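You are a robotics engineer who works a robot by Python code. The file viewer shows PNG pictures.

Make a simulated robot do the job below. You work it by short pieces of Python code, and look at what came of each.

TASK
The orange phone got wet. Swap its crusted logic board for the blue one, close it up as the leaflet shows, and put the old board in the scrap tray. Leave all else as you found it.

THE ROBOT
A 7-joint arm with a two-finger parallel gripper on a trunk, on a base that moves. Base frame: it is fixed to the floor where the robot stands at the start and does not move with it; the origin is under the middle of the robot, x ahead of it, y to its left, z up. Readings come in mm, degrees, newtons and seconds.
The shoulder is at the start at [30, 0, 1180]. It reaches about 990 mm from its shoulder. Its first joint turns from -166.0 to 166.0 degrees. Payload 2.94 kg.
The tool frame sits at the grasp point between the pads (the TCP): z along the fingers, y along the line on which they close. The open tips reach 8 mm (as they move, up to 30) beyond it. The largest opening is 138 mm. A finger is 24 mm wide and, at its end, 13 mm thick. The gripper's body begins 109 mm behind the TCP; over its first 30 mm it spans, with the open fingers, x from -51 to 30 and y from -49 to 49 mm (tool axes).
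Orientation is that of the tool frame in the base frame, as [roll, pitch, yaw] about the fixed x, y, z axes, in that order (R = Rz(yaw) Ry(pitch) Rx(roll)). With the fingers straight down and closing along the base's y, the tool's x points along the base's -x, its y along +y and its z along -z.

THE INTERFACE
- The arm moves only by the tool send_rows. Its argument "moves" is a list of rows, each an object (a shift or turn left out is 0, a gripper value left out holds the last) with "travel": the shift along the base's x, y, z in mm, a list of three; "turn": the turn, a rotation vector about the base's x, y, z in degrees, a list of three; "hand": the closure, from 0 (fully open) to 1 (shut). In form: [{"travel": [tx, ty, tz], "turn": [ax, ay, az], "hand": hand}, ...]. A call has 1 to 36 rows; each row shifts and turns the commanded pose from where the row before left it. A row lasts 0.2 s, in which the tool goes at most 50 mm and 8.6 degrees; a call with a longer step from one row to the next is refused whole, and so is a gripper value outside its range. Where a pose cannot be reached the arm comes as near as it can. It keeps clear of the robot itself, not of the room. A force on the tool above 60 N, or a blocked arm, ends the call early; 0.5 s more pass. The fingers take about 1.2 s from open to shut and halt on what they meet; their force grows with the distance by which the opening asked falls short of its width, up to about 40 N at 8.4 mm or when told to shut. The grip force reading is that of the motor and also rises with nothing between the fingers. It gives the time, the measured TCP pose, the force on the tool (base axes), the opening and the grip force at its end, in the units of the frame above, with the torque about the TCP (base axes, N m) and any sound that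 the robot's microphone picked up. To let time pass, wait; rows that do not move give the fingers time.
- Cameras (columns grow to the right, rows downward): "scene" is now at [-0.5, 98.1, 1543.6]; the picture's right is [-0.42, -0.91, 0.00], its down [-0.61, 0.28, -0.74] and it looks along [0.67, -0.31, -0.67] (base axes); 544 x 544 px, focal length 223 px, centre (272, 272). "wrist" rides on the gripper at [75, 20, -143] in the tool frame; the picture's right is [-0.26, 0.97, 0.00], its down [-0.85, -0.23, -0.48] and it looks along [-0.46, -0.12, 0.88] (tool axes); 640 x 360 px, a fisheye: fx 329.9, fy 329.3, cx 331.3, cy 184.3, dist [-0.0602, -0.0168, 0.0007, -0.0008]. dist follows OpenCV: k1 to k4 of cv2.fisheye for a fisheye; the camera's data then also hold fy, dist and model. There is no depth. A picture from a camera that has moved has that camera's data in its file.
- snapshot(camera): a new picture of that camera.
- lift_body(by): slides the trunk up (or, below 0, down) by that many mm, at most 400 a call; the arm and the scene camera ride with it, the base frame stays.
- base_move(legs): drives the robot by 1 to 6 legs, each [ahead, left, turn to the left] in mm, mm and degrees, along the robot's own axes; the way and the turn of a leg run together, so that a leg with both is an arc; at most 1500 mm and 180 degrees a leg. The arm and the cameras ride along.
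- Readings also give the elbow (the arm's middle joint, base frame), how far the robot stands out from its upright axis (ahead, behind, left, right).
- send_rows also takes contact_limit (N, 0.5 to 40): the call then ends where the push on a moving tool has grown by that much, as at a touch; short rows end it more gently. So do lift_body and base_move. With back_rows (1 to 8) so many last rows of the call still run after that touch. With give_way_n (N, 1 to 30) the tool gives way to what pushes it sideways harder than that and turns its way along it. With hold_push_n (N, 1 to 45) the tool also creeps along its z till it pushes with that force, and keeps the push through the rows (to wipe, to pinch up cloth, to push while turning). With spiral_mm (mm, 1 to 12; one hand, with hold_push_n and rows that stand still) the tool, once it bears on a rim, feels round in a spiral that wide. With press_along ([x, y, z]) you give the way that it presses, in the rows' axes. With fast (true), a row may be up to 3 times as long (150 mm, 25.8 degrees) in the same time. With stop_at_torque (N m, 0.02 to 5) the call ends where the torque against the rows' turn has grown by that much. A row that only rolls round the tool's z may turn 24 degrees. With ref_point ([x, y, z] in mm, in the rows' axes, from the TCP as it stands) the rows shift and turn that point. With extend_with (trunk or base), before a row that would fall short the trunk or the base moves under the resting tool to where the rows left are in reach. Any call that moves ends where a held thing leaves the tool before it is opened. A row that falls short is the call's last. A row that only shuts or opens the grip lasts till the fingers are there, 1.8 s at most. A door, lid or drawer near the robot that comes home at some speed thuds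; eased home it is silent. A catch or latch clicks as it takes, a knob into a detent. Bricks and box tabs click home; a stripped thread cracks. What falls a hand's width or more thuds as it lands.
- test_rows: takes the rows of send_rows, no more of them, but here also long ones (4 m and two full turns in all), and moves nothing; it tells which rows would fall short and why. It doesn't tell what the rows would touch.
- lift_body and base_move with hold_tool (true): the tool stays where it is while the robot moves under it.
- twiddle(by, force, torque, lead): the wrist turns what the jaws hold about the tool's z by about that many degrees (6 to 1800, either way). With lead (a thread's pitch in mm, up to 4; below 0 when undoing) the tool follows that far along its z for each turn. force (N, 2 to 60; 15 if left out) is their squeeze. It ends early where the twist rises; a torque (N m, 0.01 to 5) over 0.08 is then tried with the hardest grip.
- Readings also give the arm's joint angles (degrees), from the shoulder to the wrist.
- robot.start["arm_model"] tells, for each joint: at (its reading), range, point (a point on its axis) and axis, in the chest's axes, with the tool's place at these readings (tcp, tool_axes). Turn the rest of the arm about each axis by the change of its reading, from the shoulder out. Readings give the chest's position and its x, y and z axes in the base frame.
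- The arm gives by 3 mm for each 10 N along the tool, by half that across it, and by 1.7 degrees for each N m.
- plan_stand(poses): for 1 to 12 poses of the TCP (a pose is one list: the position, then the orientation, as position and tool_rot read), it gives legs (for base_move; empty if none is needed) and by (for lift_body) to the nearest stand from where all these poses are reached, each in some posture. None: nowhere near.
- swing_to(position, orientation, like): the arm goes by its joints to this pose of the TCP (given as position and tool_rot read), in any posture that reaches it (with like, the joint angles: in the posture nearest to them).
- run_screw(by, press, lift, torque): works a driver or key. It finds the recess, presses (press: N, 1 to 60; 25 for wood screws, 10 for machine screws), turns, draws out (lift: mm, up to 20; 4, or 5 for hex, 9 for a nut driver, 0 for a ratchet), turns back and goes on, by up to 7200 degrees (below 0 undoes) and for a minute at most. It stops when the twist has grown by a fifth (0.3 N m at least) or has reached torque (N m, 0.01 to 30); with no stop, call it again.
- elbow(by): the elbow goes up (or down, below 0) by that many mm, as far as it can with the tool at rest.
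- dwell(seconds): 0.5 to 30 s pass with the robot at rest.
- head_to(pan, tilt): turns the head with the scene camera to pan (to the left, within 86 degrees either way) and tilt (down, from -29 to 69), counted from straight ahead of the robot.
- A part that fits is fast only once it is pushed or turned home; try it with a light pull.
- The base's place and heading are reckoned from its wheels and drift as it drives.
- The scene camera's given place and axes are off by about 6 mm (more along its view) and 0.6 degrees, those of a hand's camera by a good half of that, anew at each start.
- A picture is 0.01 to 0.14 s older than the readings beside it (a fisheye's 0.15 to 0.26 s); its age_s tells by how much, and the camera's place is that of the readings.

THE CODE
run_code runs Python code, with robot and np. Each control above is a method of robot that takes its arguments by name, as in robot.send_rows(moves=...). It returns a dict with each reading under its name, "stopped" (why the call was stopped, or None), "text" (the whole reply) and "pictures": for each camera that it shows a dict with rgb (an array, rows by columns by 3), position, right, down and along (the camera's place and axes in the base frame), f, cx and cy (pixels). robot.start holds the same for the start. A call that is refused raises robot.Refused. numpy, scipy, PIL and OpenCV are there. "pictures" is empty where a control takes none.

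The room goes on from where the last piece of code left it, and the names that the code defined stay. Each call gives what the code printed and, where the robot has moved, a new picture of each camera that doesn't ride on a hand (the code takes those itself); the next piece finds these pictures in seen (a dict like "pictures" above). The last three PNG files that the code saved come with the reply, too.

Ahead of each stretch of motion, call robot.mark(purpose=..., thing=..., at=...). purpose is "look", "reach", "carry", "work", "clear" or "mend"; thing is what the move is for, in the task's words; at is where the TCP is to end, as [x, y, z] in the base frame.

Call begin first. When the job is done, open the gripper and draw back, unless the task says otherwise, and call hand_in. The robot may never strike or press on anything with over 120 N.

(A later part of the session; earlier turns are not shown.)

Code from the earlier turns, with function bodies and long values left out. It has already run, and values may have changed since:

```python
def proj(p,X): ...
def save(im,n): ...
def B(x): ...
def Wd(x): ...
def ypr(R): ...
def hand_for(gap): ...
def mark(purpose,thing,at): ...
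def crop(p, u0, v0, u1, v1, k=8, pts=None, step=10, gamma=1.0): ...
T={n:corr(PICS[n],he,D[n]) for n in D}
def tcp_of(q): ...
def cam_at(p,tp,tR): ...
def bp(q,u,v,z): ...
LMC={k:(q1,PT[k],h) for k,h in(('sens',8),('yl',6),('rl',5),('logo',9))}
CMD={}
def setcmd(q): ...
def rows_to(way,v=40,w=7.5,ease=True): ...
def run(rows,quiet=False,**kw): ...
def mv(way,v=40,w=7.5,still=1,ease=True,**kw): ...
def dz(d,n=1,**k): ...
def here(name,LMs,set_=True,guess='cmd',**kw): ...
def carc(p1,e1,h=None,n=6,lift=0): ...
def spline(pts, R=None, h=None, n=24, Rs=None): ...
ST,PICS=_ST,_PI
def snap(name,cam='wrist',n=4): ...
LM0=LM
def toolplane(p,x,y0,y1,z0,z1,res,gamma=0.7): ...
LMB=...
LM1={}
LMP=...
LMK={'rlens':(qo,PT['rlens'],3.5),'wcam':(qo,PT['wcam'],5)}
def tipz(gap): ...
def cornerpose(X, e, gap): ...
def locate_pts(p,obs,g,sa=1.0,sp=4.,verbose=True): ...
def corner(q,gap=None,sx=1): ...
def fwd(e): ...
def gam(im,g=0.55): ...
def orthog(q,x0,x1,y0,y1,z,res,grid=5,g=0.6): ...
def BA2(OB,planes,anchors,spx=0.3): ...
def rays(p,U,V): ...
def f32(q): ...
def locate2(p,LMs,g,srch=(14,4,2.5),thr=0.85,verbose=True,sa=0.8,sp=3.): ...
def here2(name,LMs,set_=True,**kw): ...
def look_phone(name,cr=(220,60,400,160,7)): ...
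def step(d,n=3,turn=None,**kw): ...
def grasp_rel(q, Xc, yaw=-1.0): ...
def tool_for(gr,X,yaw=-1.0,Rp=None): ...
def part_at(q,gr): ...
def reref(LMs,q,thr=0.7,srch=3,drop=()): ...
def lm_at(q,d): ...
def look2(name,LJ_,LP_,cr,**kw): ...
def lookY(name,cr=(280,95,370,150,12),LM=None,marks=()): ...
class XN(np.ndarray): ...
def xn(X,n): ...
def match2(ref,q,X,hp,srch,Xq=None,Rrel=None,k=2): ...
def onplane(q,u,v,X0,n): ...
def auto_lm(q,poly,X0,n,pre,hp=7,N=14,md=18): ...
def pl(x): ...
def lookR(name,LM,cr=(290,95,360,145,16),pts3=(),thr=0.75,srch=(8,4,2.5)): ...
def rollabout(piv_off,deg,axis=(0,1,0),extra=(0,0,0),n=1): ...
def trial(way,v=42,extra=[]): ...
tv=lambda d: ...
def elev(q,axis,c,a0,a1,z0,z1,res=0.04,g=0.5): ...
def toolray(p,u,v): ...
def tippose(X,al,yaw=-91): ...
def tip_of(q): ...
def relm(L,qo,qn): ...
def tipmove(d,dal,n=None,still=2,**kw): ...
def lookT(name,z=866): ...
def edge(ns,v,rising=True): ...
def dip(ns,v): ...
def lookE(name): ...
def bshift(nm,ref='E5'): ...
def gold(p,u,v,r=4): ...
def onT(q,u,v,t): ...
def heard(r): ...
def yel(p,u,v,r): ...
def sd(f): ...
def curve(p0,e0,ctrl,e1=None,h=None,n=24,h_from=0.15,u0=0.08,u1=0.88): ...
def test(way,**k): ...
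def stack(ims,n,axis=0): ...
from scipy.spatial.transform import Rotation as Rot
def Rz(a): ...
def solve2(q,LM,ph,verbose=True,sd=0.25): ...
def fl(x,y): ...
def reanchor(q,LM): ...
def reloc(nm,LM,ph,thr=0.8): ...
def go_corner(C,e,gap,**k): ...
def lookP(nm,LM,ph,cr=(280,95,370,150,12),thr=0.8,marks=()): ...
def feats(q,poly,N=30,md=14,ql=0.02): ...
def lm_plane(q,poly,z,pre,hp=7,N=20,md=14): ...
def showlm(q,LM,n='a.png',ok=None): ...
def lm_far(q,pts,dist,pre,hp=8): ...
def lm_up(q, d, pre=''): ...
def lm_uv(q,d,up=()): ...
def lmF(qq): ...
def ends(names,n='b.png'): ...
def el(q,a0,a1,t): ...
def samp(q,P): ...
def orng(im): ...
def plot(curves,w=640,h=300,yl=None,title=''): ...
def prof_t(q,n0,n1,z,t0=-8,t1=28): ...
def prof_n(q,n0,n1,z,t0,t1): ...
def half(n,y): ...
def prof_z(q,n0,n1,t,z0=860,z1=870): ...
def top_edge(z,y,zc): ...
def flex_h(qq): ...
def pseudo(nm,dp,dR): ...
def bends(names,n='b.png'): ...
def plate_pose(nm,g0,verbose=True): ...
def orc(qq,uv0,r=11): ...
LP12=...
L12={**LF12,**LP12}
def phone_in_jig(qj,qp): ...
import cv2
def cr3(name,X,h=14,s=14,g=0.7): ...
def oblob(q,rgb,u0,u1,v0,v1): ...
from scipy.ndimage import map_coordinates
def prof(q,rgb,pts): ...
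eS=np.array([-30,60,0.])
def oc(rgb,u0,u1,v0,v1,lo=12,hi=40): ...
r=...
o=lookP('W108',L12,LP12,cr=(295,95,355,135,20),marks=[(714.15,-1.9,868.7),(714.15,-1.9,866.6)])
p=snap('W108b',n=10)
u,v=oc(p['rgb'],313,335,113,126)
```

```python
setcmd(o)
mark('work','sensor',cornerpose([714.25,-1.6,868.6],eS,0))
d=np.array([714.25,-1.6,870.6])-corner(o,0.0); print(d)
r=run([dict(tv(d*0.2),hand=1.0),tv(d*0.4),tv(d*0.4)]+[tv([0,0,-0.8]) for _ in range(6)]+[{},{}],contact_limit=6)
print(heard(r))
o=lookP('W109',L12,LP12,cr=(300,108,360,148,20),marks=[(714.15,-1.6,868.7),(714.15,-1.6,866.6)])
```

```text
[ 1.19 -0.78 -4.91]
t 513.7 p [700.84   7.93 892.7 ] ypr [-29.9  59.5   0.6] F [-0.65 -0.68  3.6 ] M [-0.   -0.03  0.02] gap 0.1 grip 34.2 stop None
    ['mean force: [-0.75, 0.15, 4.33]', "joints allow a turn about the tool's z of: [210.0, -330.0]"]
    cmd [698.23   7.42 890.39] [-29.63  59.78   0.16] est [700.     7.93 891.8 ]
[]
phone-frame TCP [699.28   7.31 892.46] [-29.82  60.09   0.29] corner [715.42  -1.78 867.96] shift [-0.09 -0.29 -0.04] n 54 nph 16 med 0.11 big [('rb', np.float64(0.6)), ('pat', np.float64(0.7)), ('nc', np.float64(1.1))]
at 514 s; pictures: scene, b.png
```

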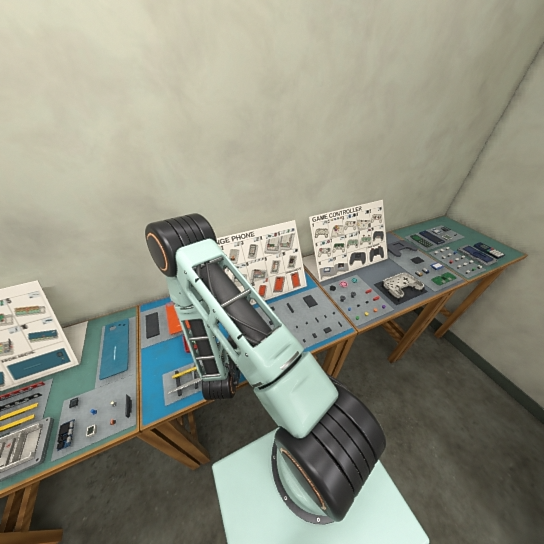

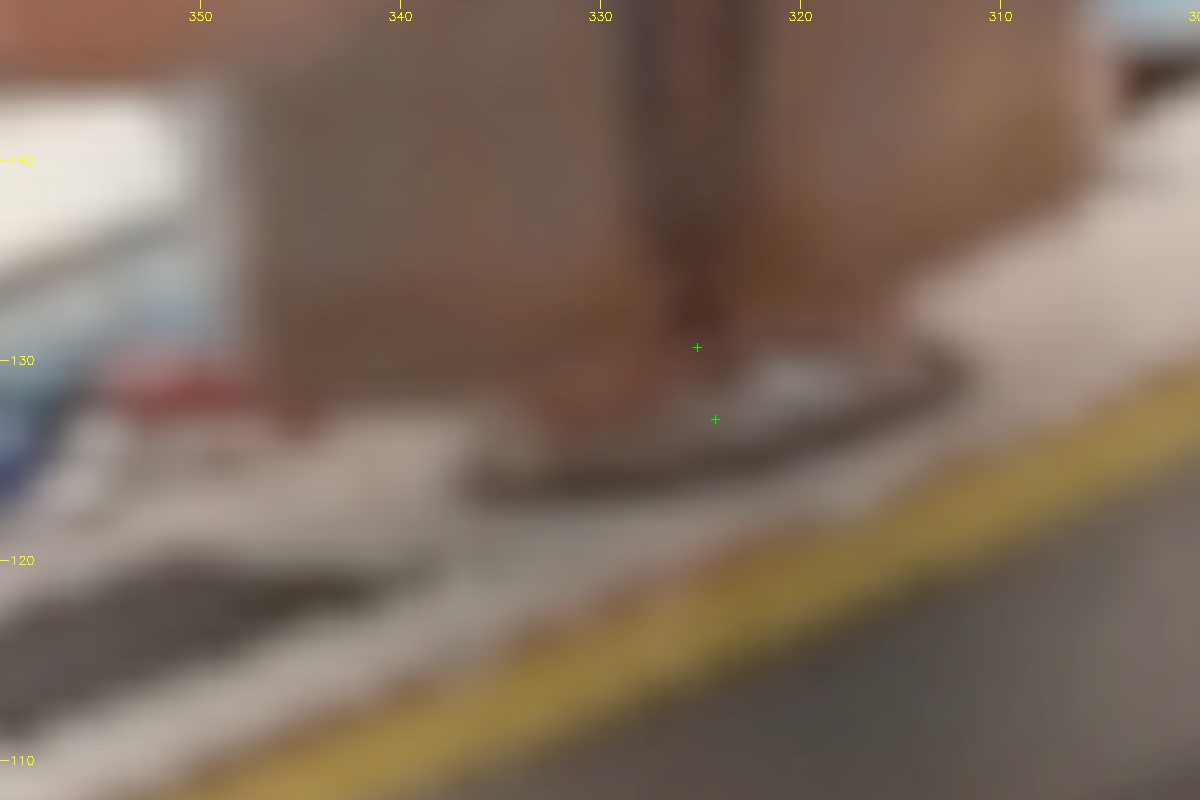

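```python
r=run([tv([0,0,-0.8]),tv([0,0,-0.8]),{},{}]); print(heard(r))
for k in ['C1','C2','C3','C4','C5','C6','C7','O1','O2','S1']:
    if k in T: print(k,T[k]['true_p'],ypr(T[k]['true_R']),PICS[k]['gap'],PICS[k]['tp'])
```

```text
t 514.6 p [700.74   7.9  892.4 ] ypr [-29.8  59.8   0.7] F [-1.46  0.86 10.1 ] M [-0.08 -0.1   0.01] gap 0.1 grip 33.3 stop None
    ['mean force: [-0.83, 0.59, 9.59]', "joints allow a turn about the tool's z of: [210.0, -330.0]"]
    cmd [698.23   7.42 888.79] [-29.63  59.78   0.16] est [699.9    7.91 891.5 ]
[]
C1 [667.71  -0.39 904.39] [-1.   -0.14  0.46] 90.4 [669.61   0.06 903.8 ]
C2 [668.98  -1.01 886.93] [-1.03  0.02 -0.29] 85.0 [669.94  -0.79 885.7 ]
C3 [666.89  -0.8  892.24] [-1.07 -0.14  0.46] 76.6 [668.99  -0.31 891.7 ]
C4 [667.77   0.52 907.53] [-1.04 -0.17  0.48] 76.6 [669.16   1.8  906.8 ]
Traceback (most recent call last):
  File "code371", line 3, in <module>
    if k in T: print(k,T[k]['true_p'],ypr(T[k]['true_R']),PICS[k]['gap'],PICS[k]['tp'])
                       ~~~~^^^^^^^^^^
KeyError: 'true_p'
at 515 s; pictures: scene
```

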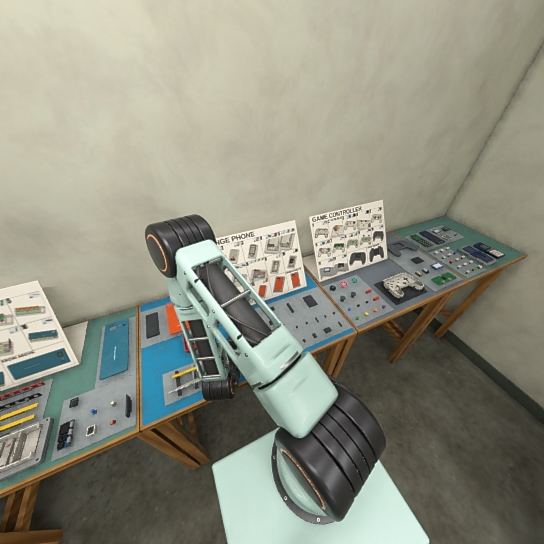

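```python
for k in ['C5','C6','C7','O1','O2','S1']:
    q_=T.get(k,{}); print(k,q_.get('true_p'),PICS[k]['gap'],PICS[k]['tp'],ypr(PICS[k]['tR']))
p0=CMD['p'].copy(); e0=ypr(CMD['R'])
eU=np.array([-1,0,0.]); t_=np.array([706,14,918.])
way=[(p0+[0,0,5],CMD['R'],None),(p0+[0,0,11],CMD['R'],None)]+curve(p0+[0,0,11],e0,[p0+[0,0,26],t_],eU,h=hand_for(88),n=24,u0=0.0,u1=0.95,h_from=0.25)
rows=rows_to(way,v=7); P=CMD['p'].copy(); Rr=CMD['R'].copy()
for x in rows:
    P=P+B(np.array(x['travel'])); Rr=Rot.from_rotvec(B(np.array(x['turn'])),degrees=True).as_matrix()@Rr; print(np.round(P,1),np.round(P+Rr@np.array([12,0,31]),1),np.round(ypr(Rr)),x.get('hand'))
test(way,v=7)
```

```text
C5 None 76.6 [895.8  211.42 898.8 ] [-0.1 -0.1  0.6]
C6 None 76.6 [898.27 209.07 884.5 ] [-0.2 -0.3 -0.1]
C7 None 89.7 [896.24 210.09 899.6 ] [-0.2 -0.3 -0.1]
O1 [712.24   2.57 905.55] 89.7 [714.03   2.04 904.8 ] [-0.3 -0.3  0.6]
O2 [694.33 -37.8  891.54] 137.7 [694.64 -37.99 890.8 ] [-89.6  49.9  -0. ]
S1 [715.15  -2.99 905.65] 22.5 [715.74  -2.57 903.7 ] [-1.5  0.4 -0.3]
[698.2   7.4 892.1] [716.3  -2.8 866.2] [-30.  60.   0.] None
[698.2   7.4 898.8] [716.3  -2.8 872.9] [-30.  60.   0.] None
[698.3   7.5 902.4] [714.5  -0.7 874.5] [-27.  54.   0.] None
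[698.5   7.7 905.1] [712.1   1.7 875.4] [-24.  48.   0.] None
[698.9   8.  907.6] [709.6   4.  876.4] [-21.  41.   0.] 0.3623188405797102
[699.5   8.5 909.8] [706.9   6.1 877.5] [-18.  35.   0.] 0.3623188405797102
[700.2   9.1 911.9] [704.2   8.1 878.9] [-15.  28.   0.] 0.3623188405797102
[701.1   9.8 913.6] [701.4   9.8 880.4] [-11.  22.   0.] 0.3623188405797102
[702.1  10.7 915.1] [698.8  11.2 882. ] [-8. 15.  0.] 0.3623188405797102
[703.3  11.7 916.3] [696.3  12.4 883.9] [-5.  9.  0.] 0.3623188405797102
[704.7  12.9 917.3] [694.   13.3 885.9] [-2.  2.  0.] 0.3623188405797102
[706.  14. 918.] [694.   14.2 887. ] [-1. -0. -0.] 0.3623188405797102
12 every row is in reach
at 515 s; pictures: scene
```

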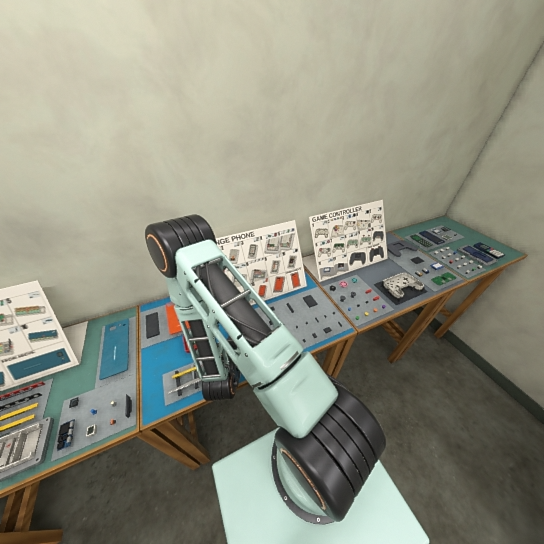

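```python
mark('clear','sensor',[711,8,916])
t_=np.array([711,8,916.])
way=[(p0+[0,0,6],CMD['R'],None),(p0+[0,0,14],CMD['R'],None)]+curve(p0+[0,0,14],e0,[p0+[0,0,28],t_],eU,h=hand_for(89),n=24,u0=0.0,u1=0.97,h_from=0.25)
r=mv(way,v=7,still=2); print(heard(r))
q=lookR('W110',LM1,cr=(250,20,420,190,6),srch=(10,5,2.5))
p=snap('W110b',n=10); q2=dict(q); q2['rgb']=p['rgb']
qo=dict(T['O1']); qo['rgb']=PICS['O1']['rgb']
stack([orthog(qo,582,755,-45,45,866.8,0.16),orthog(q2,582,755,-45,45,866.8,0.16)],'a.png',1);
stack([orthog(qo,690,750,-42,42,867.2,0.085),orthog(q2,690,750,-42,42,867.2,0.085)],'c.png',0);
```

```text
t 517.5 p [713.89   7.38 915.4 ] ypr [-0.9 -0.5  0.2] F [ 0.1  -0.39  0.3 ] M [0.   0.02 0.01] gap 89.0 grip 0.1 stop None
    ['mean force: [-0.2, -0.11, -0.06]', "joints allow a turn about the tool's z of: [220.0, -230.0]"]
    cmd [711.   8. 916.] [-1. -0.  0.] est [713.05   7.39 914.5 ]
[]
true [713.74   7.51 917.26] [-1.37 -0.2   0.01] corner [701.65   7.8  892.46] | -read [-0.15  0.13  1.86] | n 22 med 0.14 bad ['btn1', 'btn2', 'sim', 'tray'] sd [0.13 0.14 0.13]
at 518 s; pictures: scene, b.png, a.png, c.png
```

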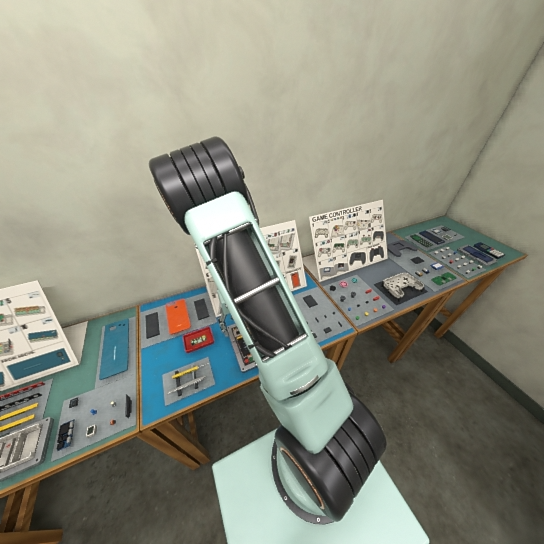

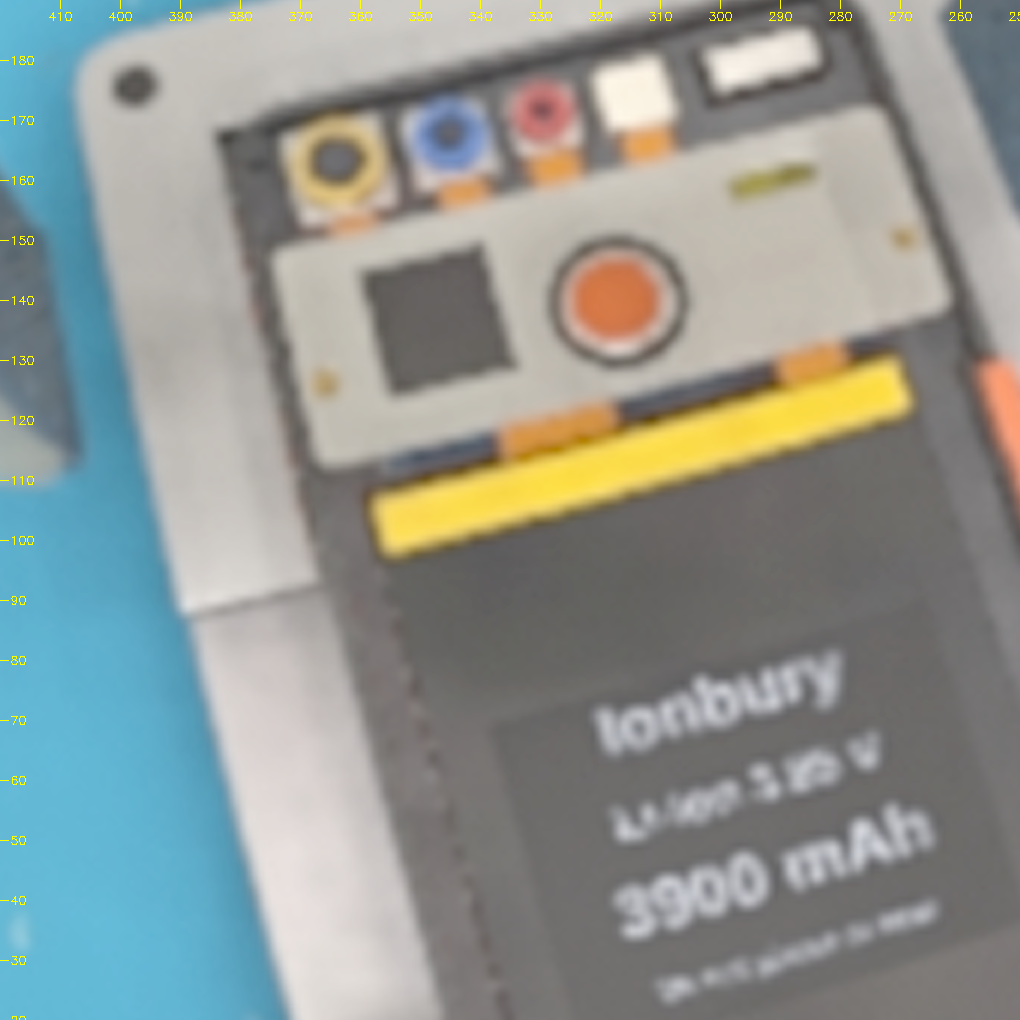

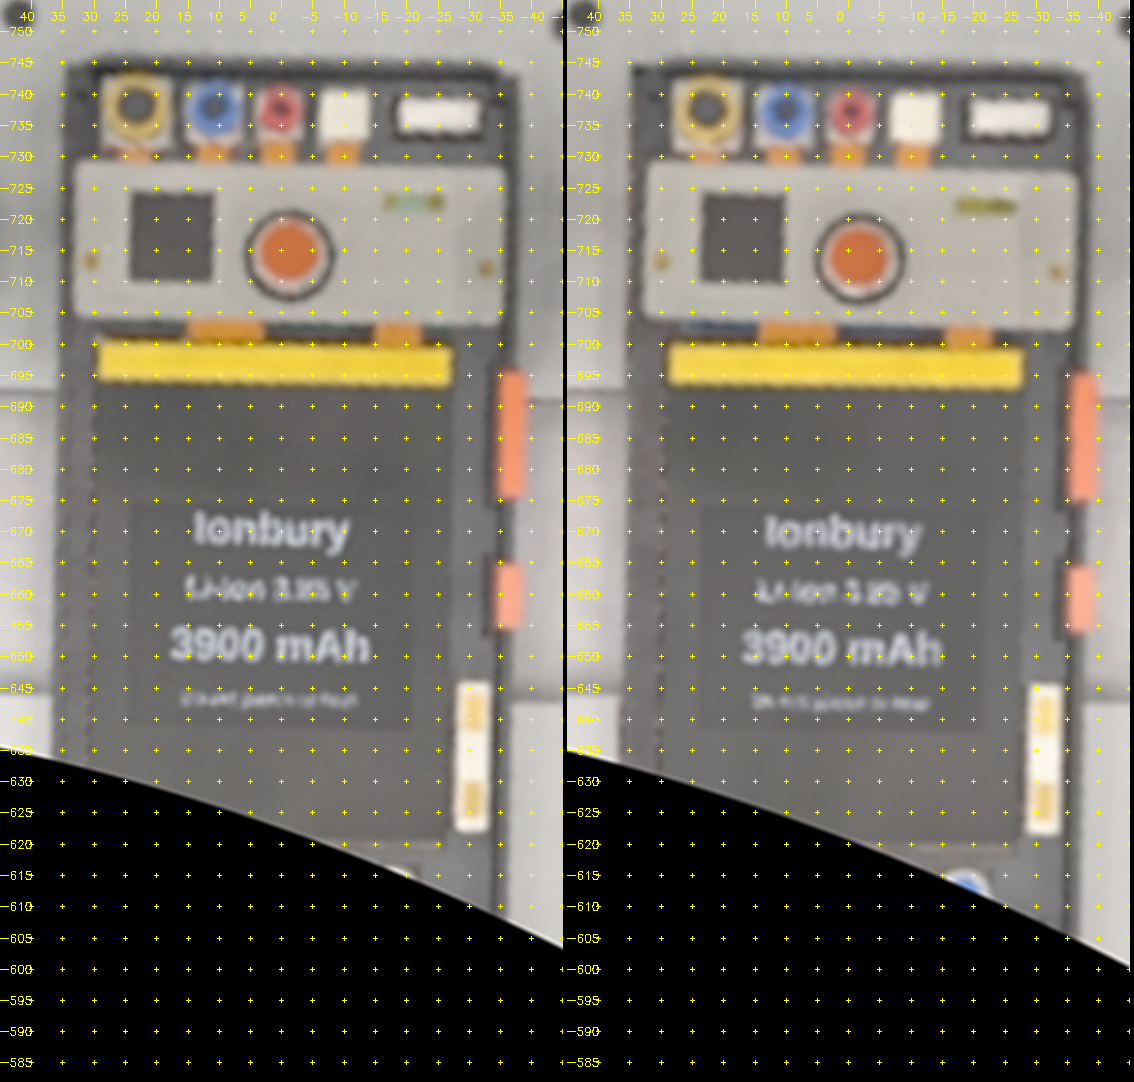

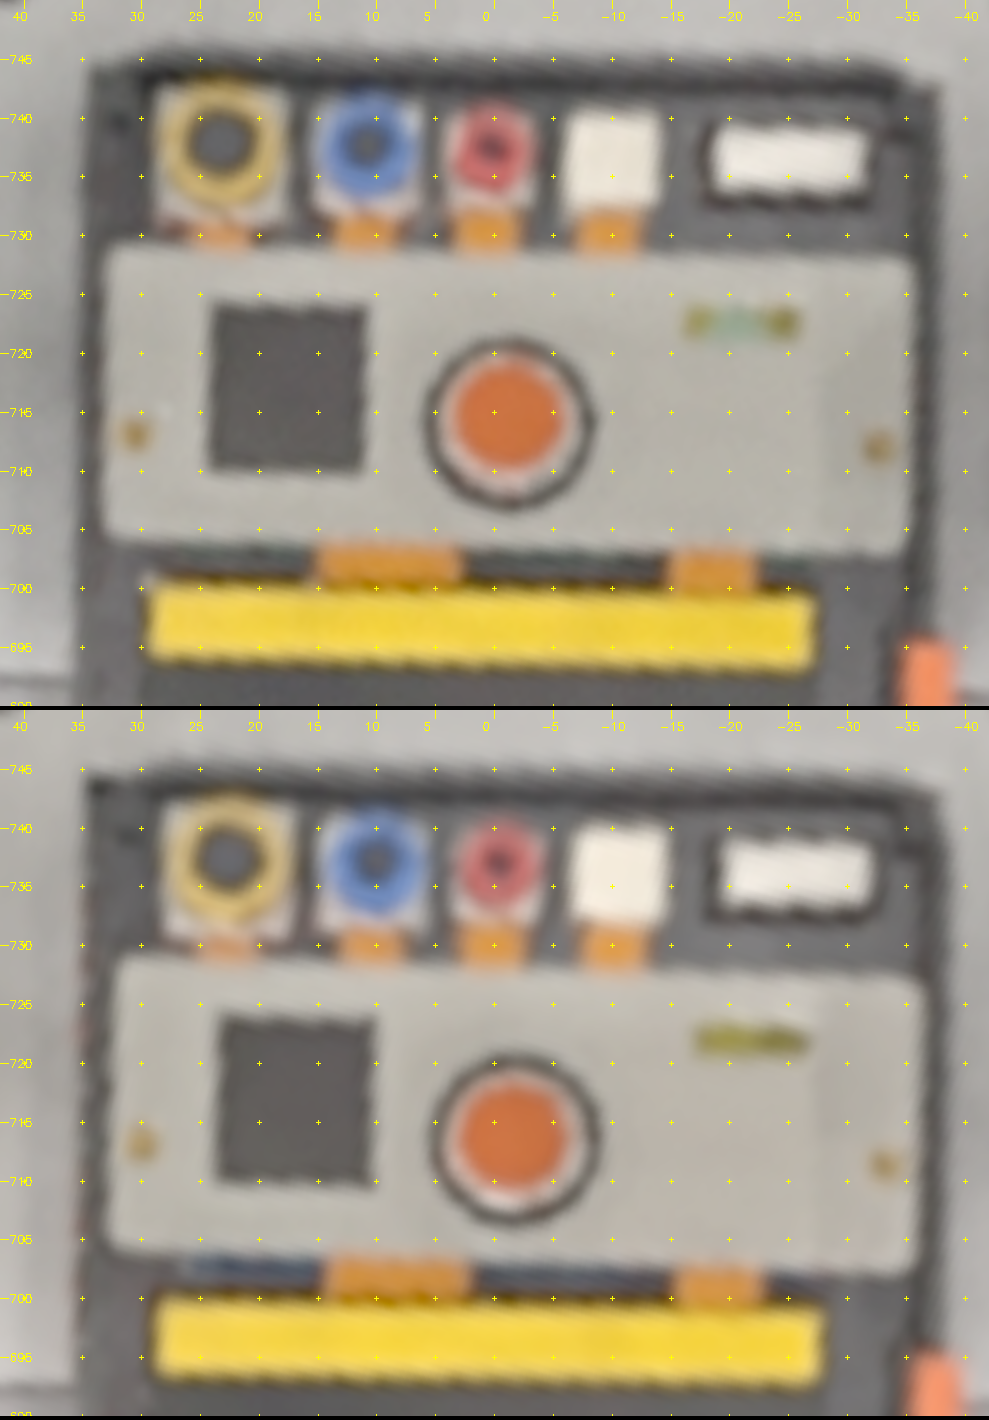

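```python
F=lambda im,s=1.0: cv2.resize(im[::-1,::-1],None,fx=s,fy=s,interpolation=cv2.INTER_CUBIC)
stack([stack([F(PICS['C6']['rgb']),F(PICS['C7']['rgb'])],'a.png',1),stack([F(PICS['C3']['rgb']),F(PICS['C4']['rgb'])],'a.png',1)],'a.png',0) if False else None
top=np.hstack([F(PICS['C6']['rgb']),F(PICS['C7']['rgb'])]); bot=np.hstack([F(PICS['C3']['rgb']),F(PICS['C4']['rgb'])]); b2=np.hstack([F(PICS['C1']['rgb']),F(PICS['C5']['rgb'])])
save(np.vstack([top,bot,b2]),'a.png')
print(list(LM1),list(LMP),list(LMB),list(LMK),list(LMC),list(LM0))
print({k:list(T[k].keys()) for k in ['C5','C6','C7']})
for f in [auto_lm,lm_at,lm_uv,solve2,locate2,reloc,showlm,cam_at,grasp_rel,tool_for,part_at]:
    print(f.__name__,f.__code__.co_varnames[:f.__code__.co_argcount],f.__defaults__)
```

```text
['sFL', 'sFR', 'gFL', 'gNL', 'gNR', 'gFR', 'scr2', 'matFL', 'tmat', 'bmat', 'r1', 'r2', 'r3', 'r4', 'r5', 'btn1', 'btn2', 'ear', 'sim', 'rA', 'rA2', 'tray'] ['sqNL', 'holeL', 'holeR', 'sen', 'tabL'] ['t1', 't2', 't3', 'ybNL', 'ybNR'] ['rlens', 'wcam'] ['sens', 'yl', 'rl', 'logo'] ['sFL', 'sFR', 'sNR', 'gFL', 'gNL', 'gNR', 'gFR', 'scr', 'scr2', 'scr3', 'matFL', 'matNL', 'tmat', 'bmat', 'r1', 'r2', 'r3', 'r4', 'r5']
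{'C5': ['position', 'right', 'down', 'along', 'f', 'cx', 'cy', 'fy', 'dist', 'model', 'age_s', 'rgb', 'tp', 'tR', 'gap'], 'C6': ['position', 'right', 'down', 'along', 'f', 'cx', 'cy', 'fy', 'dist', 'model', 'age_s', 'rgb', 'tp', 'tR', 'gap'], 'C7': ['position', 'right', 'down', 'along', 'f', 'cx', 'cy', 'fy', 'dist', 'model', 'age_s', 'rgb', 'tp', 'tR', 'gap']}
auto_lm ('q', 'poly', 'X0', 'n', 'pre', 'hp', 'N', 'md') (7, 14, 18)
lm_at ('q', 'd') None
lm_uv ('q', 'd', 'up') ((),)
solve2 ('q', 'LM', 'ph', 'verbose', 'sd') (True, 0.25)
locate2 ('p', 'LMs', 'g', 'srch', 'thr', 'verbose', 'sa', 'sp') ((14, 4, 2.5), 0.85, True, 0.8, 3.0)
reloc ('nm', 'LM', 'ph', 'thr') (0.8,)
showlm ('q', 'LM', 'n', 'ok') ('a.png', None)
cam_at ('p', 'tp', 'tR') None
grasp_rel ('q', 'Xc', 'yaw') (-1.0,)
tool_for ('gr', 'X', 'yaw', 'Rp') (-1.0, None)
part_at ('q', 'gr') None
at 518 s; pictures: a.png
```

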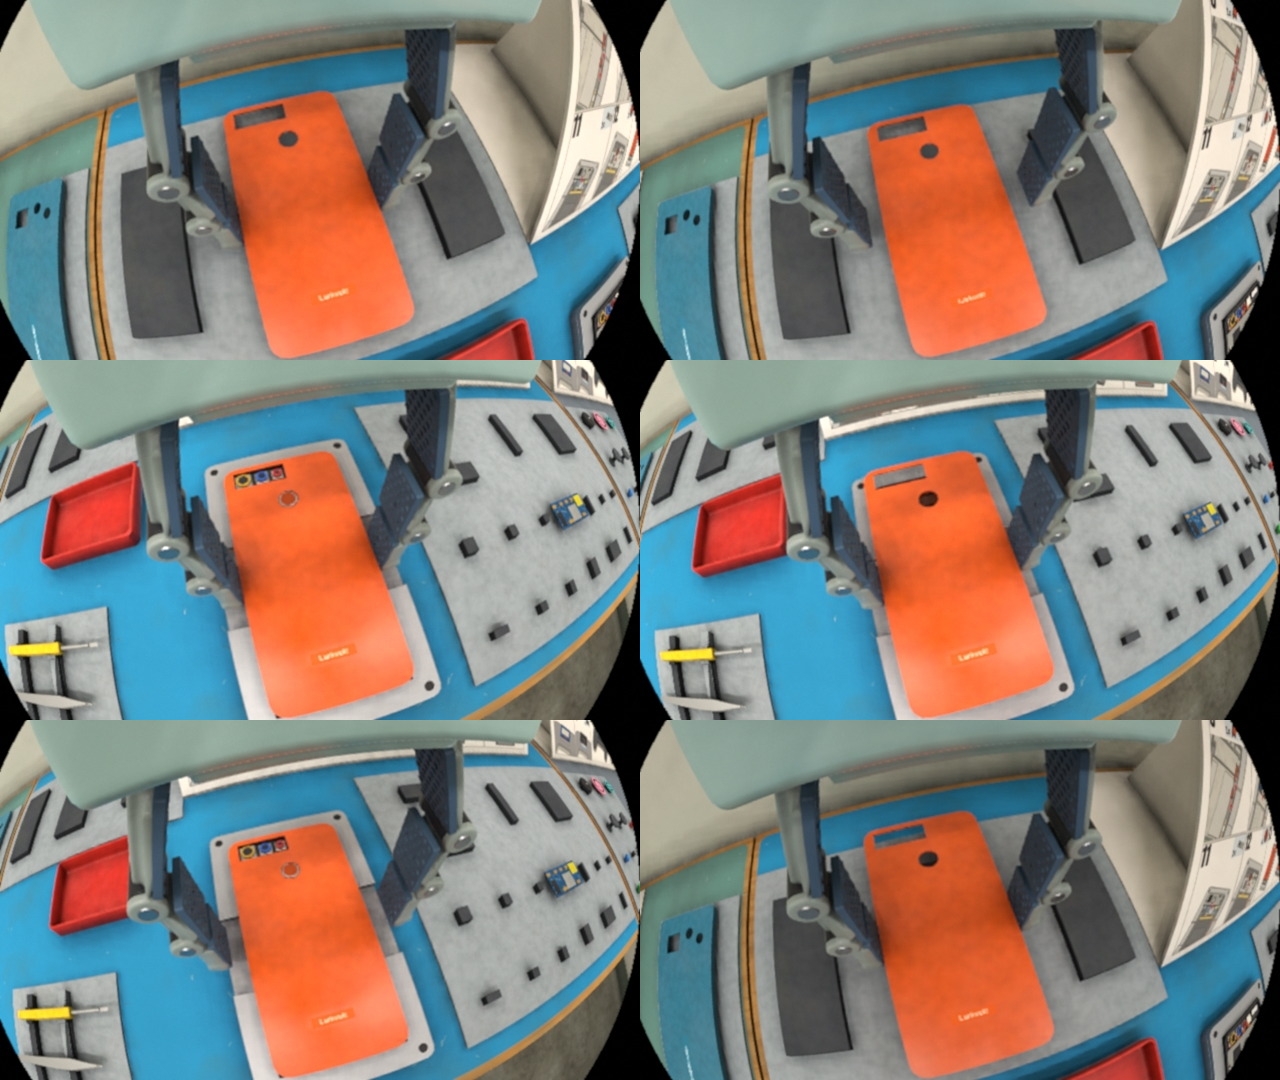

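```python
c7=T['C7']
print('leaflet corner',onplane(c7,114,114,np.array([0,0,850.]),np.array([0,0,1.])))
print('tray',onplane(c7,640-1-515,360-1-325,np.array([0,0,872.]),np.array([0,0,1.])))
p0=CMD['p'].copy()
setcmd(q); p0=CMD['p'].copy()
eC=np.array([-0.6,0,0.]); tC=np.array([897.5,209.5,901.])
way=curve(p0,ypr(CMD['R']),[p0+[-8,60,35],[690,225,955],[800,212,955],[897.5,209.5,950],tC],eC,n=40)
rows=rows_to(way,v=30); P=p0.copy()
for x in rows:
    P=P+B(np.array(x['travel'])); print(np.round(P),end=' ')
test(way,v=30)
def omask(rgb):
    f=rgb.astype(float); s=(f[...,0]-0.5*(f[...,1]+f[...,2]))/(f[...,0]+20)
    return s
ims=[np.clip(omask(PICS[k]['rgb'])*400,0,255).astype(np.uint8)[::-1,::-1][60:360,180:460] for k in ['C1','C3','C4','C6','C7']]
save(np.dstack([np.hstack(ims)]*3),'a.png')
```

```text
leaflet corner [828.31  59.99 850.  ]
tray [783.29 108.19 872.  ]
[712.  21. 924.] [710.  49. 933.] [710.  78. 940.] [714. 107. 944.] [723. 135. 948.] [738. 161. 950.] [759. 182. 951.] [785. 196. 950.] [813. 204. 947.] [842. 209. 942.] [870. 210. 933.] [893. 210. 915.] [898. 210. 901.] 13 every row is in reach
at 518 s; pictures: scene, a.png
```

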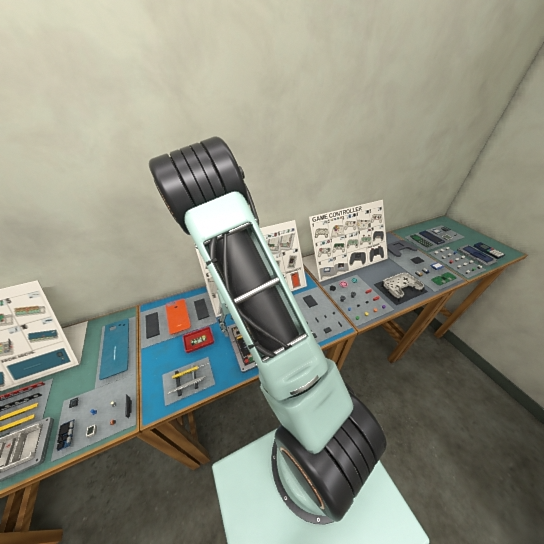

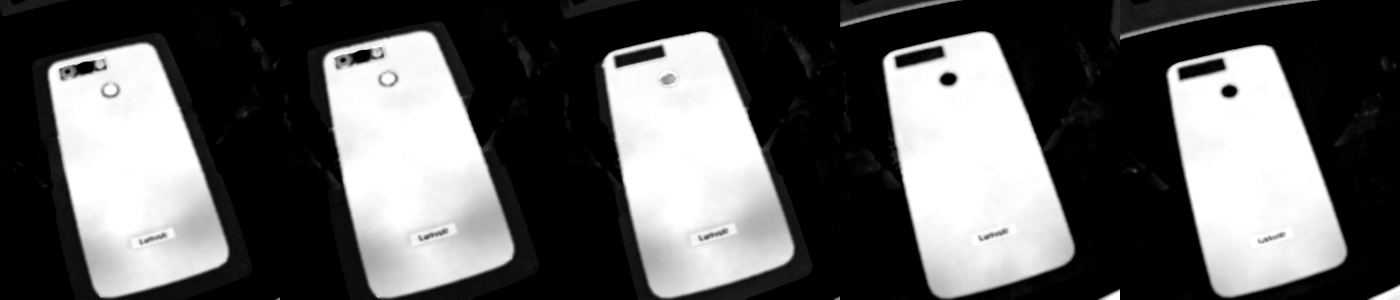

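```python
mark('reach','cover',[898.3,209.1,884.5])
r=mv(way,v=30,still=2)
p=snap('K1',n=8)
save(np.hstack([F(PICS['C7']['rgb']),F(p['rgb'])]),'a.png')
```

```text
t 520.7 p [896.09 211.5  900.7 ] ypr [-0.2 -0.2 -0. ] F [ 0.05  0.22 -0.6 ] M [ 0.02 -0.    0.01] gap 89.0 grip 0.0 stop None
    ['mean force: [0.47, 0.11, -0.58]', "joints allow a turn about the tool's z of: [180.0, -210.0]"]
    cmd [897.5 209.5 901. ] [-0.6 -0.   0. ] est [895.93 211.63 902.56]
at 521 s; pictures: scene, a.png
```

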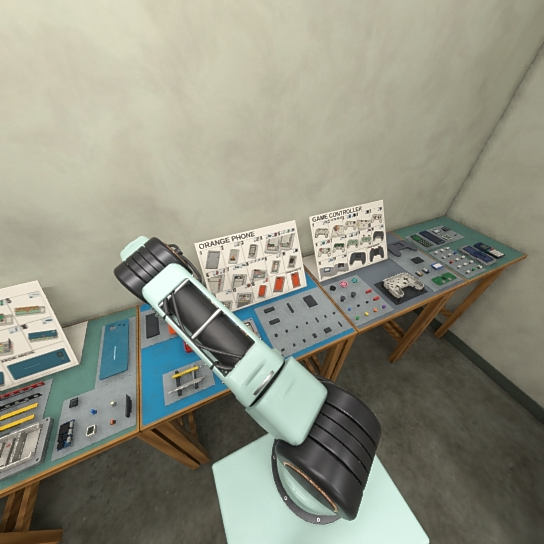

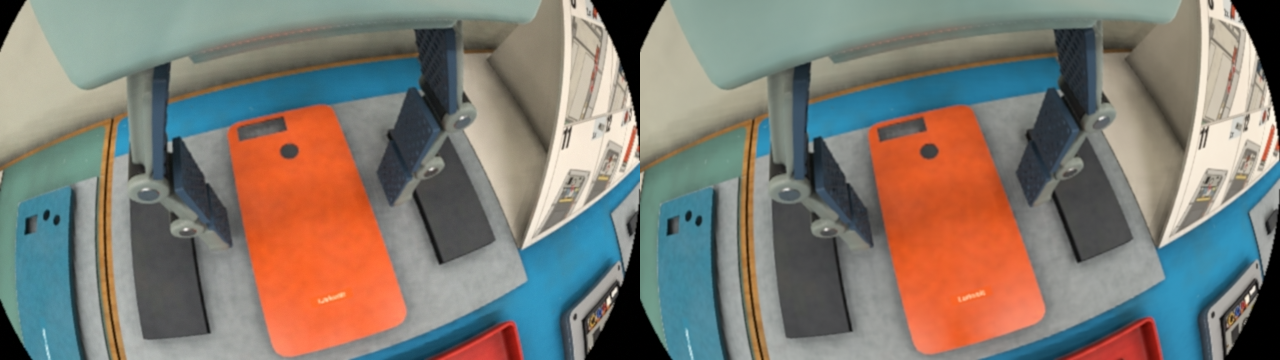

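```python
from scipy.optimize import least_squares
def projN(q,X): return np.array([proj(q,Wd(np.array(x,float))) for x in X])
def rrect(L,W,r,step=3.0):
    pts=[];nr=[]
    for s in (1,-1):
        for x in np.arange(-L/2+r+1,L/2-r-0.9,step): pts.append((x,s*W/2)); nr.append((0,s))
        for y in np.arange(-W/2+r+1,W/2-r-0.9,step*0.7): pts.append((s*L/2,y)); nr.append((s,0))
    return np.array(pts),np.array(nr,float)
def edge_find(q,rgb,X,Nn,rng=4.0):
    a=projN(q,X); b=projN(q,X+0.5*Nn); T_=projN(q,X+0.5*np.cross([0,0,1.],Nn))-a; T_/=np.linalg.norm(T_,axis=1)[:,None]
    n=np.c_[T_[:,1],-T_[:,0]]; n*=np.sign(((b-a)*n).sum(1))[:,None]
    s=np.arange(-rng,rng+.01,0.1); f=rgb.astype(float); out=[];ok=[]
    for i in range(len(X)):
        uv=a[i]+s[:,None]*n[i]
        if uv[:,1].min()<1 or uv[:,1].max()>358: out.append(a[i]); ok.append(False); continue
        P=np.stack([map_coordinates(f[...,c],[uv[:,1],uv[:,0]],order=1) for c in range(3)],1)
        P=P**1.0
        ci=P[:6].mean(0); co=P[-6:].mean(0); d=co-ci
        if d@d<40**2 or (ci[0]-ci[2])<90 or (co[0]-co[2])>70: out.append(a[i]); ok.append(False); continue
        w=(P-ci)@d/(d@d); k=np.argmax(w>0.5); e=s[k-1]+0.1*(0.5-w[k-1])/(w[k]-w[k-1])
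        out.append(a[i]+e*n[i]); ok.append(True)
    return np.array(out),np.array(ok),n
# shape from C1 on plane 868.45
q1=dict(T['C1']); 
def place(P2,c,yaw,z):
    R=Rot.from_euler('z',yaw,degrees=True).as_matrix(); return np.c_[P2,np.zeros(len(P2))]@R.T+np.array([c[0],c[1],z]),R
x=np.array([668.5,-0.5,-0.8,157,76.])
for it in range(3):
    P2,N2=rrect(x[3],x[4],10); X,R=place(P2,x[:2],x[2],868.45); Nn=np.c_[N2,np.zeros(len(N2))]@R.T
    uv,ok,n=edge_find(q1,PICS['C1']['rgb'],X,Nn)
    Y=np.array([onplane(q1,u,v,np.array([0,0,868.45]),np.array([0,0,1.])) for u,v in uv])
    def res(x):
        R=Rot.from_euler('z',x[2],degrees=True).as_matrix(); L=(Y-np.array([x[0],x[1],0]))@R
        return ((L[:,:2]*N2).sum(1)-np.where(np.abs(N2[:,0])>0.5,x[3]/2,x[4]/2))[ok]
    s_=least_squares(res,x,loss='soft_l1',f_scale=0.2); x=s_.x
print(x,ok.sum(),np.std(s_.fun)); CV=x.copy()
stack([orthog(dict(q1,rgb=PICS['C1']['rgb']),580,757,-48,48,868.45,0.16)],'a.png',1);
```

```text
[668.07  -0.72  -0.94 157.41  76.56] 143 0.0839446109606223
at 521 s; pictures: a.png
```

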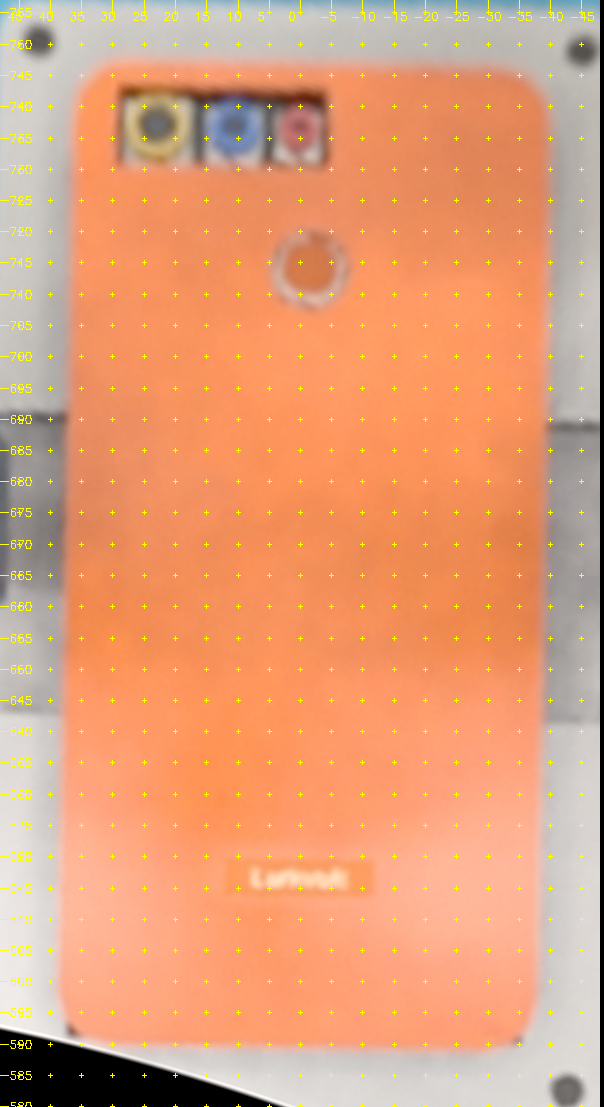

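```python
P2c,N2c=rrect(CV[3],CV[4],10); Xc,Rc=place(P2c,CV[:2],CV[2],868.45); Nc=np.c_[N2c,np.zeros(len(N2c))]@Rc.T
def cov_fit(p,tp,tR,name='',rngs=(7,4,3.5),prior=1.5):
    tp=np.array(tp,float); tR0=tR.copy()
    for rng in rngs:
        g=cam_at(p,tp,tR); uv,ok,n=edge_find(g,p['rgb'],Xc,Nc,rng)
        def res(x):
            R_=Rot.from_rotvec(x[3:],degrees=True).as_matrix()@tR
            g=cam_at(p,tp+x[:3],R_); e=((projN(g,Xc[ok])-uv[ok])*n[ok]).sum(1)
            return np.r_[e,0.2*Rot.from_matrix(R_@tR0.T).as_rotvec(degrees=True)/prior]
        s_=least_squares(res,np.zeros(6),loss='soft_l1',f_scale=0.25,diff_step=None,x_scale=1.0)
        tp=tp+s_.x[:3]; tR=Rot.from_rotvec(s_.x[3:],degrees=True).as_matrix()@tR
    print(name,'TCP in cover frame',tp,ypr(tR),'n',ok.sum(),'sd',round(float(np.std(s_.fun)),2))
    g=cam_at(p,tp,tR); g=dict(g); g['true_p']=tp; g['true_R']=tR; g['gap']=p['gap']; return g
CF={}
CF['C1']=cov_fit(PICS['C1'],T['C1']['true_p'],T['C1']['true_R'],'C1')
CF['C2']=cov_fit(PICS['C2'],T['C2']['true_p'],T['C2']['true_R'],'C2')
for k in ['C3','C4','C5','C6']: CF[k]=cov_fit(PICS[k],T['C3']['true_p'],T['C3']['true_R'],k)
CF['C7']=cov_fit(PICS['C7'],T['C3']['true_p']+[0,0,14],T['C3']['true_R'],'C7')
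CF['K1']=cov_fit(PICS['K1'],T['C3']['true_p']+[0,1,15],T['C3']['true_R'],'K1')
print(tipz(76.6),tipz(89))
```

```text
C1 TCP in cover frame [667.55  -0.09 904.12] [-0.98  0.04  0.04] n 144 sd 0.1
C2 TCP in cover frame [669.01  -0.84 886.54] [-1.    0.17 -0.59] n 139 sd 0.12
C3 TCP in cover frame [666.72  -0.67 892.  ] [-1.03  0.07  0.24] n 144 sd 0.16
C4 TCP in cover frame [666.77  -0.42 891.72] [-1.03  0.01 -0.26] n 143 sd 0.19
C5 TCP in cover frame [666.92  -0.49 891.87] [-1.02 -0.21 -0.09] n 143 sd 0.17
C6 TCP in cover frame [666.97  -0.5  891.76] [-1.03 -0.16 -0.09] n 143 sd 0.18
C7 TCP in cover frame [667.19  -0.27 905.55] [-1.06 -0.23 -0.69] n 145 sd 0.13
K1 TCP in cover frame [666.04   0.02 908.25] [-1.32 -0.57 -0.61] n 146 sd 0.13
27.077249145338754 24.841340533535984
at 521 s; pictures: none, as the robot has not moved
```

```python
d=np.array([667.3,-0.7,891.7])-CF['K1']['true_p']; print(d)
rows=[dict(tv(d*f),turn=list(Wd(np.array([0.3,0.3,0.3])*f))) for f in (0.2,0.3,0.3,0.2)]+[{},{}]
rows[1]['hand']=hand_for(84)
r=run(rows)
p=snap('K2',n=6); CF['K2']=cov_fit(p,[667.3,-0.7,891.7],T['C3']['true_R'],'K2')
save(F(p['rgb'],2),'a.png')
```

```text
[  1.26  -0.72 -16.55]
t 522.0 p [898.59 208.22 883.4 ] ypr [-0.2 -0.2 -0. ] F [ 0.72  0.39 -0.3 ] M [ 0.02 -0.04 -0.02] gap 83.8 grip 0.0 stop None
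    ['mean force: [0.13, -0.08, 0.24]', "joints allow a turn about the tool's z of: [180.0, -200.0]"]
    cmd [898.76 208.78 884.45] [-0.3 -0.3  0.3] est [898.44 208.35 885.26]
K2 TCP in cover frame [666.84  -1.76 891.07] [-0.92 -0.3  -0.69] n 143 sd 0.12
at 522 s; pictures: scene, a.png
```

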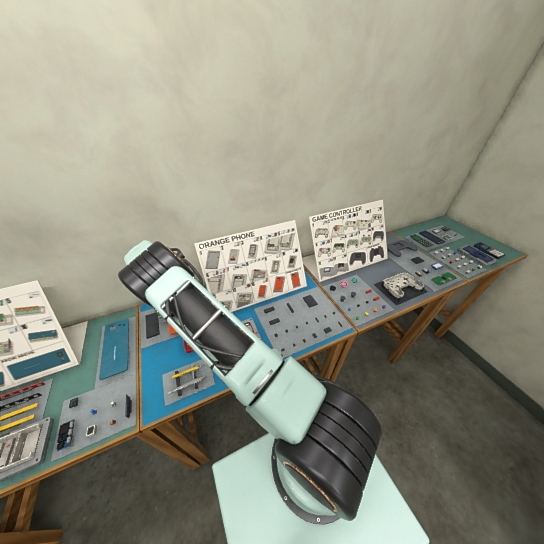

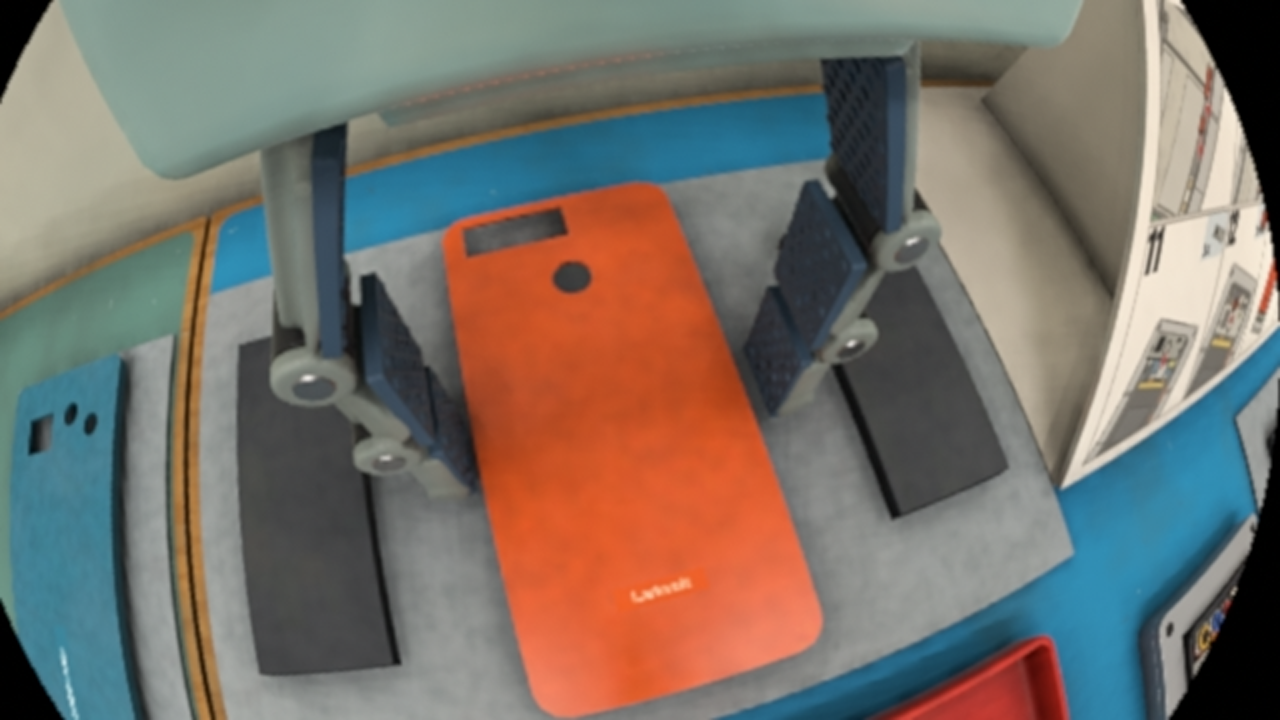

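```python
r=run([tv([0.3,1.0,0.9]),{'hand':hand_for(79)},{'hand':hand_for(70)},{},{}])
p=snap('K3',n=6); CF['K3']=cov_fit(p,[667.3,-0.7,891.7],T['C3']['true_R'],'K3')
```

```text
t 523.6 p [898.53 209.65 885.  ] ypr [ 0.  -0.4  0.4] F [-0.44  0.09 -0.3 ] M [ 0.    0.03 -0.02] gap 76.5 grip 23.7 stop None
    ['mean force: [0.06, 0.03, 0.15]', "joints allow a turn about the tool's z of: [180.0, -200.0]"]
    cmd [899.06 209.78 885.35] [-0.3 -0.3  0.3] est [898.37 209.78 886.86]
K3 TCP in cover frame [667.81  -0.46 892.65] [-0.89 -0.36 -0.22] n 138 sd 0.15
at 524 s; pictures: scene
```

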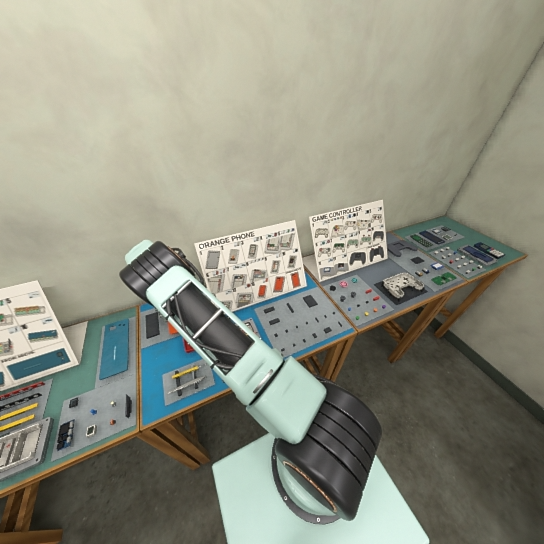

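```python
mark('carry','cover',[667.4,-1.0,892.6])
r=run([tv([0,0,2]),tv([0,0,5]),tv([-1,0,7]),tv([-1,0,3]),{},{}])
p=snap('K4',n=6); CF['K4']=cov_fit(p,CF['K3']['true_p'],CF['K3']['true_R'],'K4')
save(F(p['rgb'],2),'a.png')
# phone pose now vs O1, and O1 vs C1
o=solve2(T['W110'],LM1,['btn1','btn2','ear','sim'])
LMall={**LM1,**LMP,**LMB,**LMK}
ph=['btn1','btn2','ear','sim']+list(LMP)+list(LMB)+list(LMK)
LJt={k:v for k,v in LM1.items() if k not in ph+['tray']}; LPt={k:v for k,v in LMall.items() if k in ph}
qj=locate2(PICS['W110b'],LJt,T['W110']); qp=locate2(PICS['W110b'],LPt,qj,thr=0.8)
print(qj.keys())
```

```text
t 524.9 p [897.38 210.49 902.7 ] ypr [ 0.  -0.4  0.4] F [ 0.17  0.56 -0.2 ] M [-0.02 -0.01 -0.01] gap 76.5 grip 23.5 stop None
    ['mean force: [-0.37, -0.36, -0.03]', "joints allow a turn about the tool's z of: [180.0, -200.0]"]
    cmd [897.06 209.78 902.35] [-0.3 -0.3  0.3] est [897.23 210.62 904.56]
K4 TCP in cover frame [667.8   -0.45 892.65] [-0.89 -0.37 -0.25] n 140 sd 0.17
phone-frame TCP [714.16   8.01 917.25] [-1.19 -0.25  0.06] corner [702.05   8.28 892.46] shift [-0.4  -0.49 -0.19] n 18 nph 1 med 0.11 big [('rA', np.float64(0.5))]
true [713.79   7.35 917.24] [-1.38 -0.26  0.06] corner [701.69   7.67 892.45] | -read [-0.1  -0.03  1.84] | n 17 med 0.1 bad [] sd [0.13 0.14 0.14]
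true [714.13   8.6  916.9 ] [-1.37 -0.06 -0.47] corner [702.1    8.68 892.07] | -read [0.23 1.22 1.5 ] | n 16 med 0.11 bad [] sd [0.31 0.37 0.32]
dict_keys(['position', 'right', 'down', 'along', 'f', 'cx', 'cy', 'fy', 'dist', 'model', 'age_s', 'rgb', 'tp', 'tR', 'gap', 'f32', 'true_p', 'true_R', 'obs'])
at 525 s; pictures: scene, a.png
```

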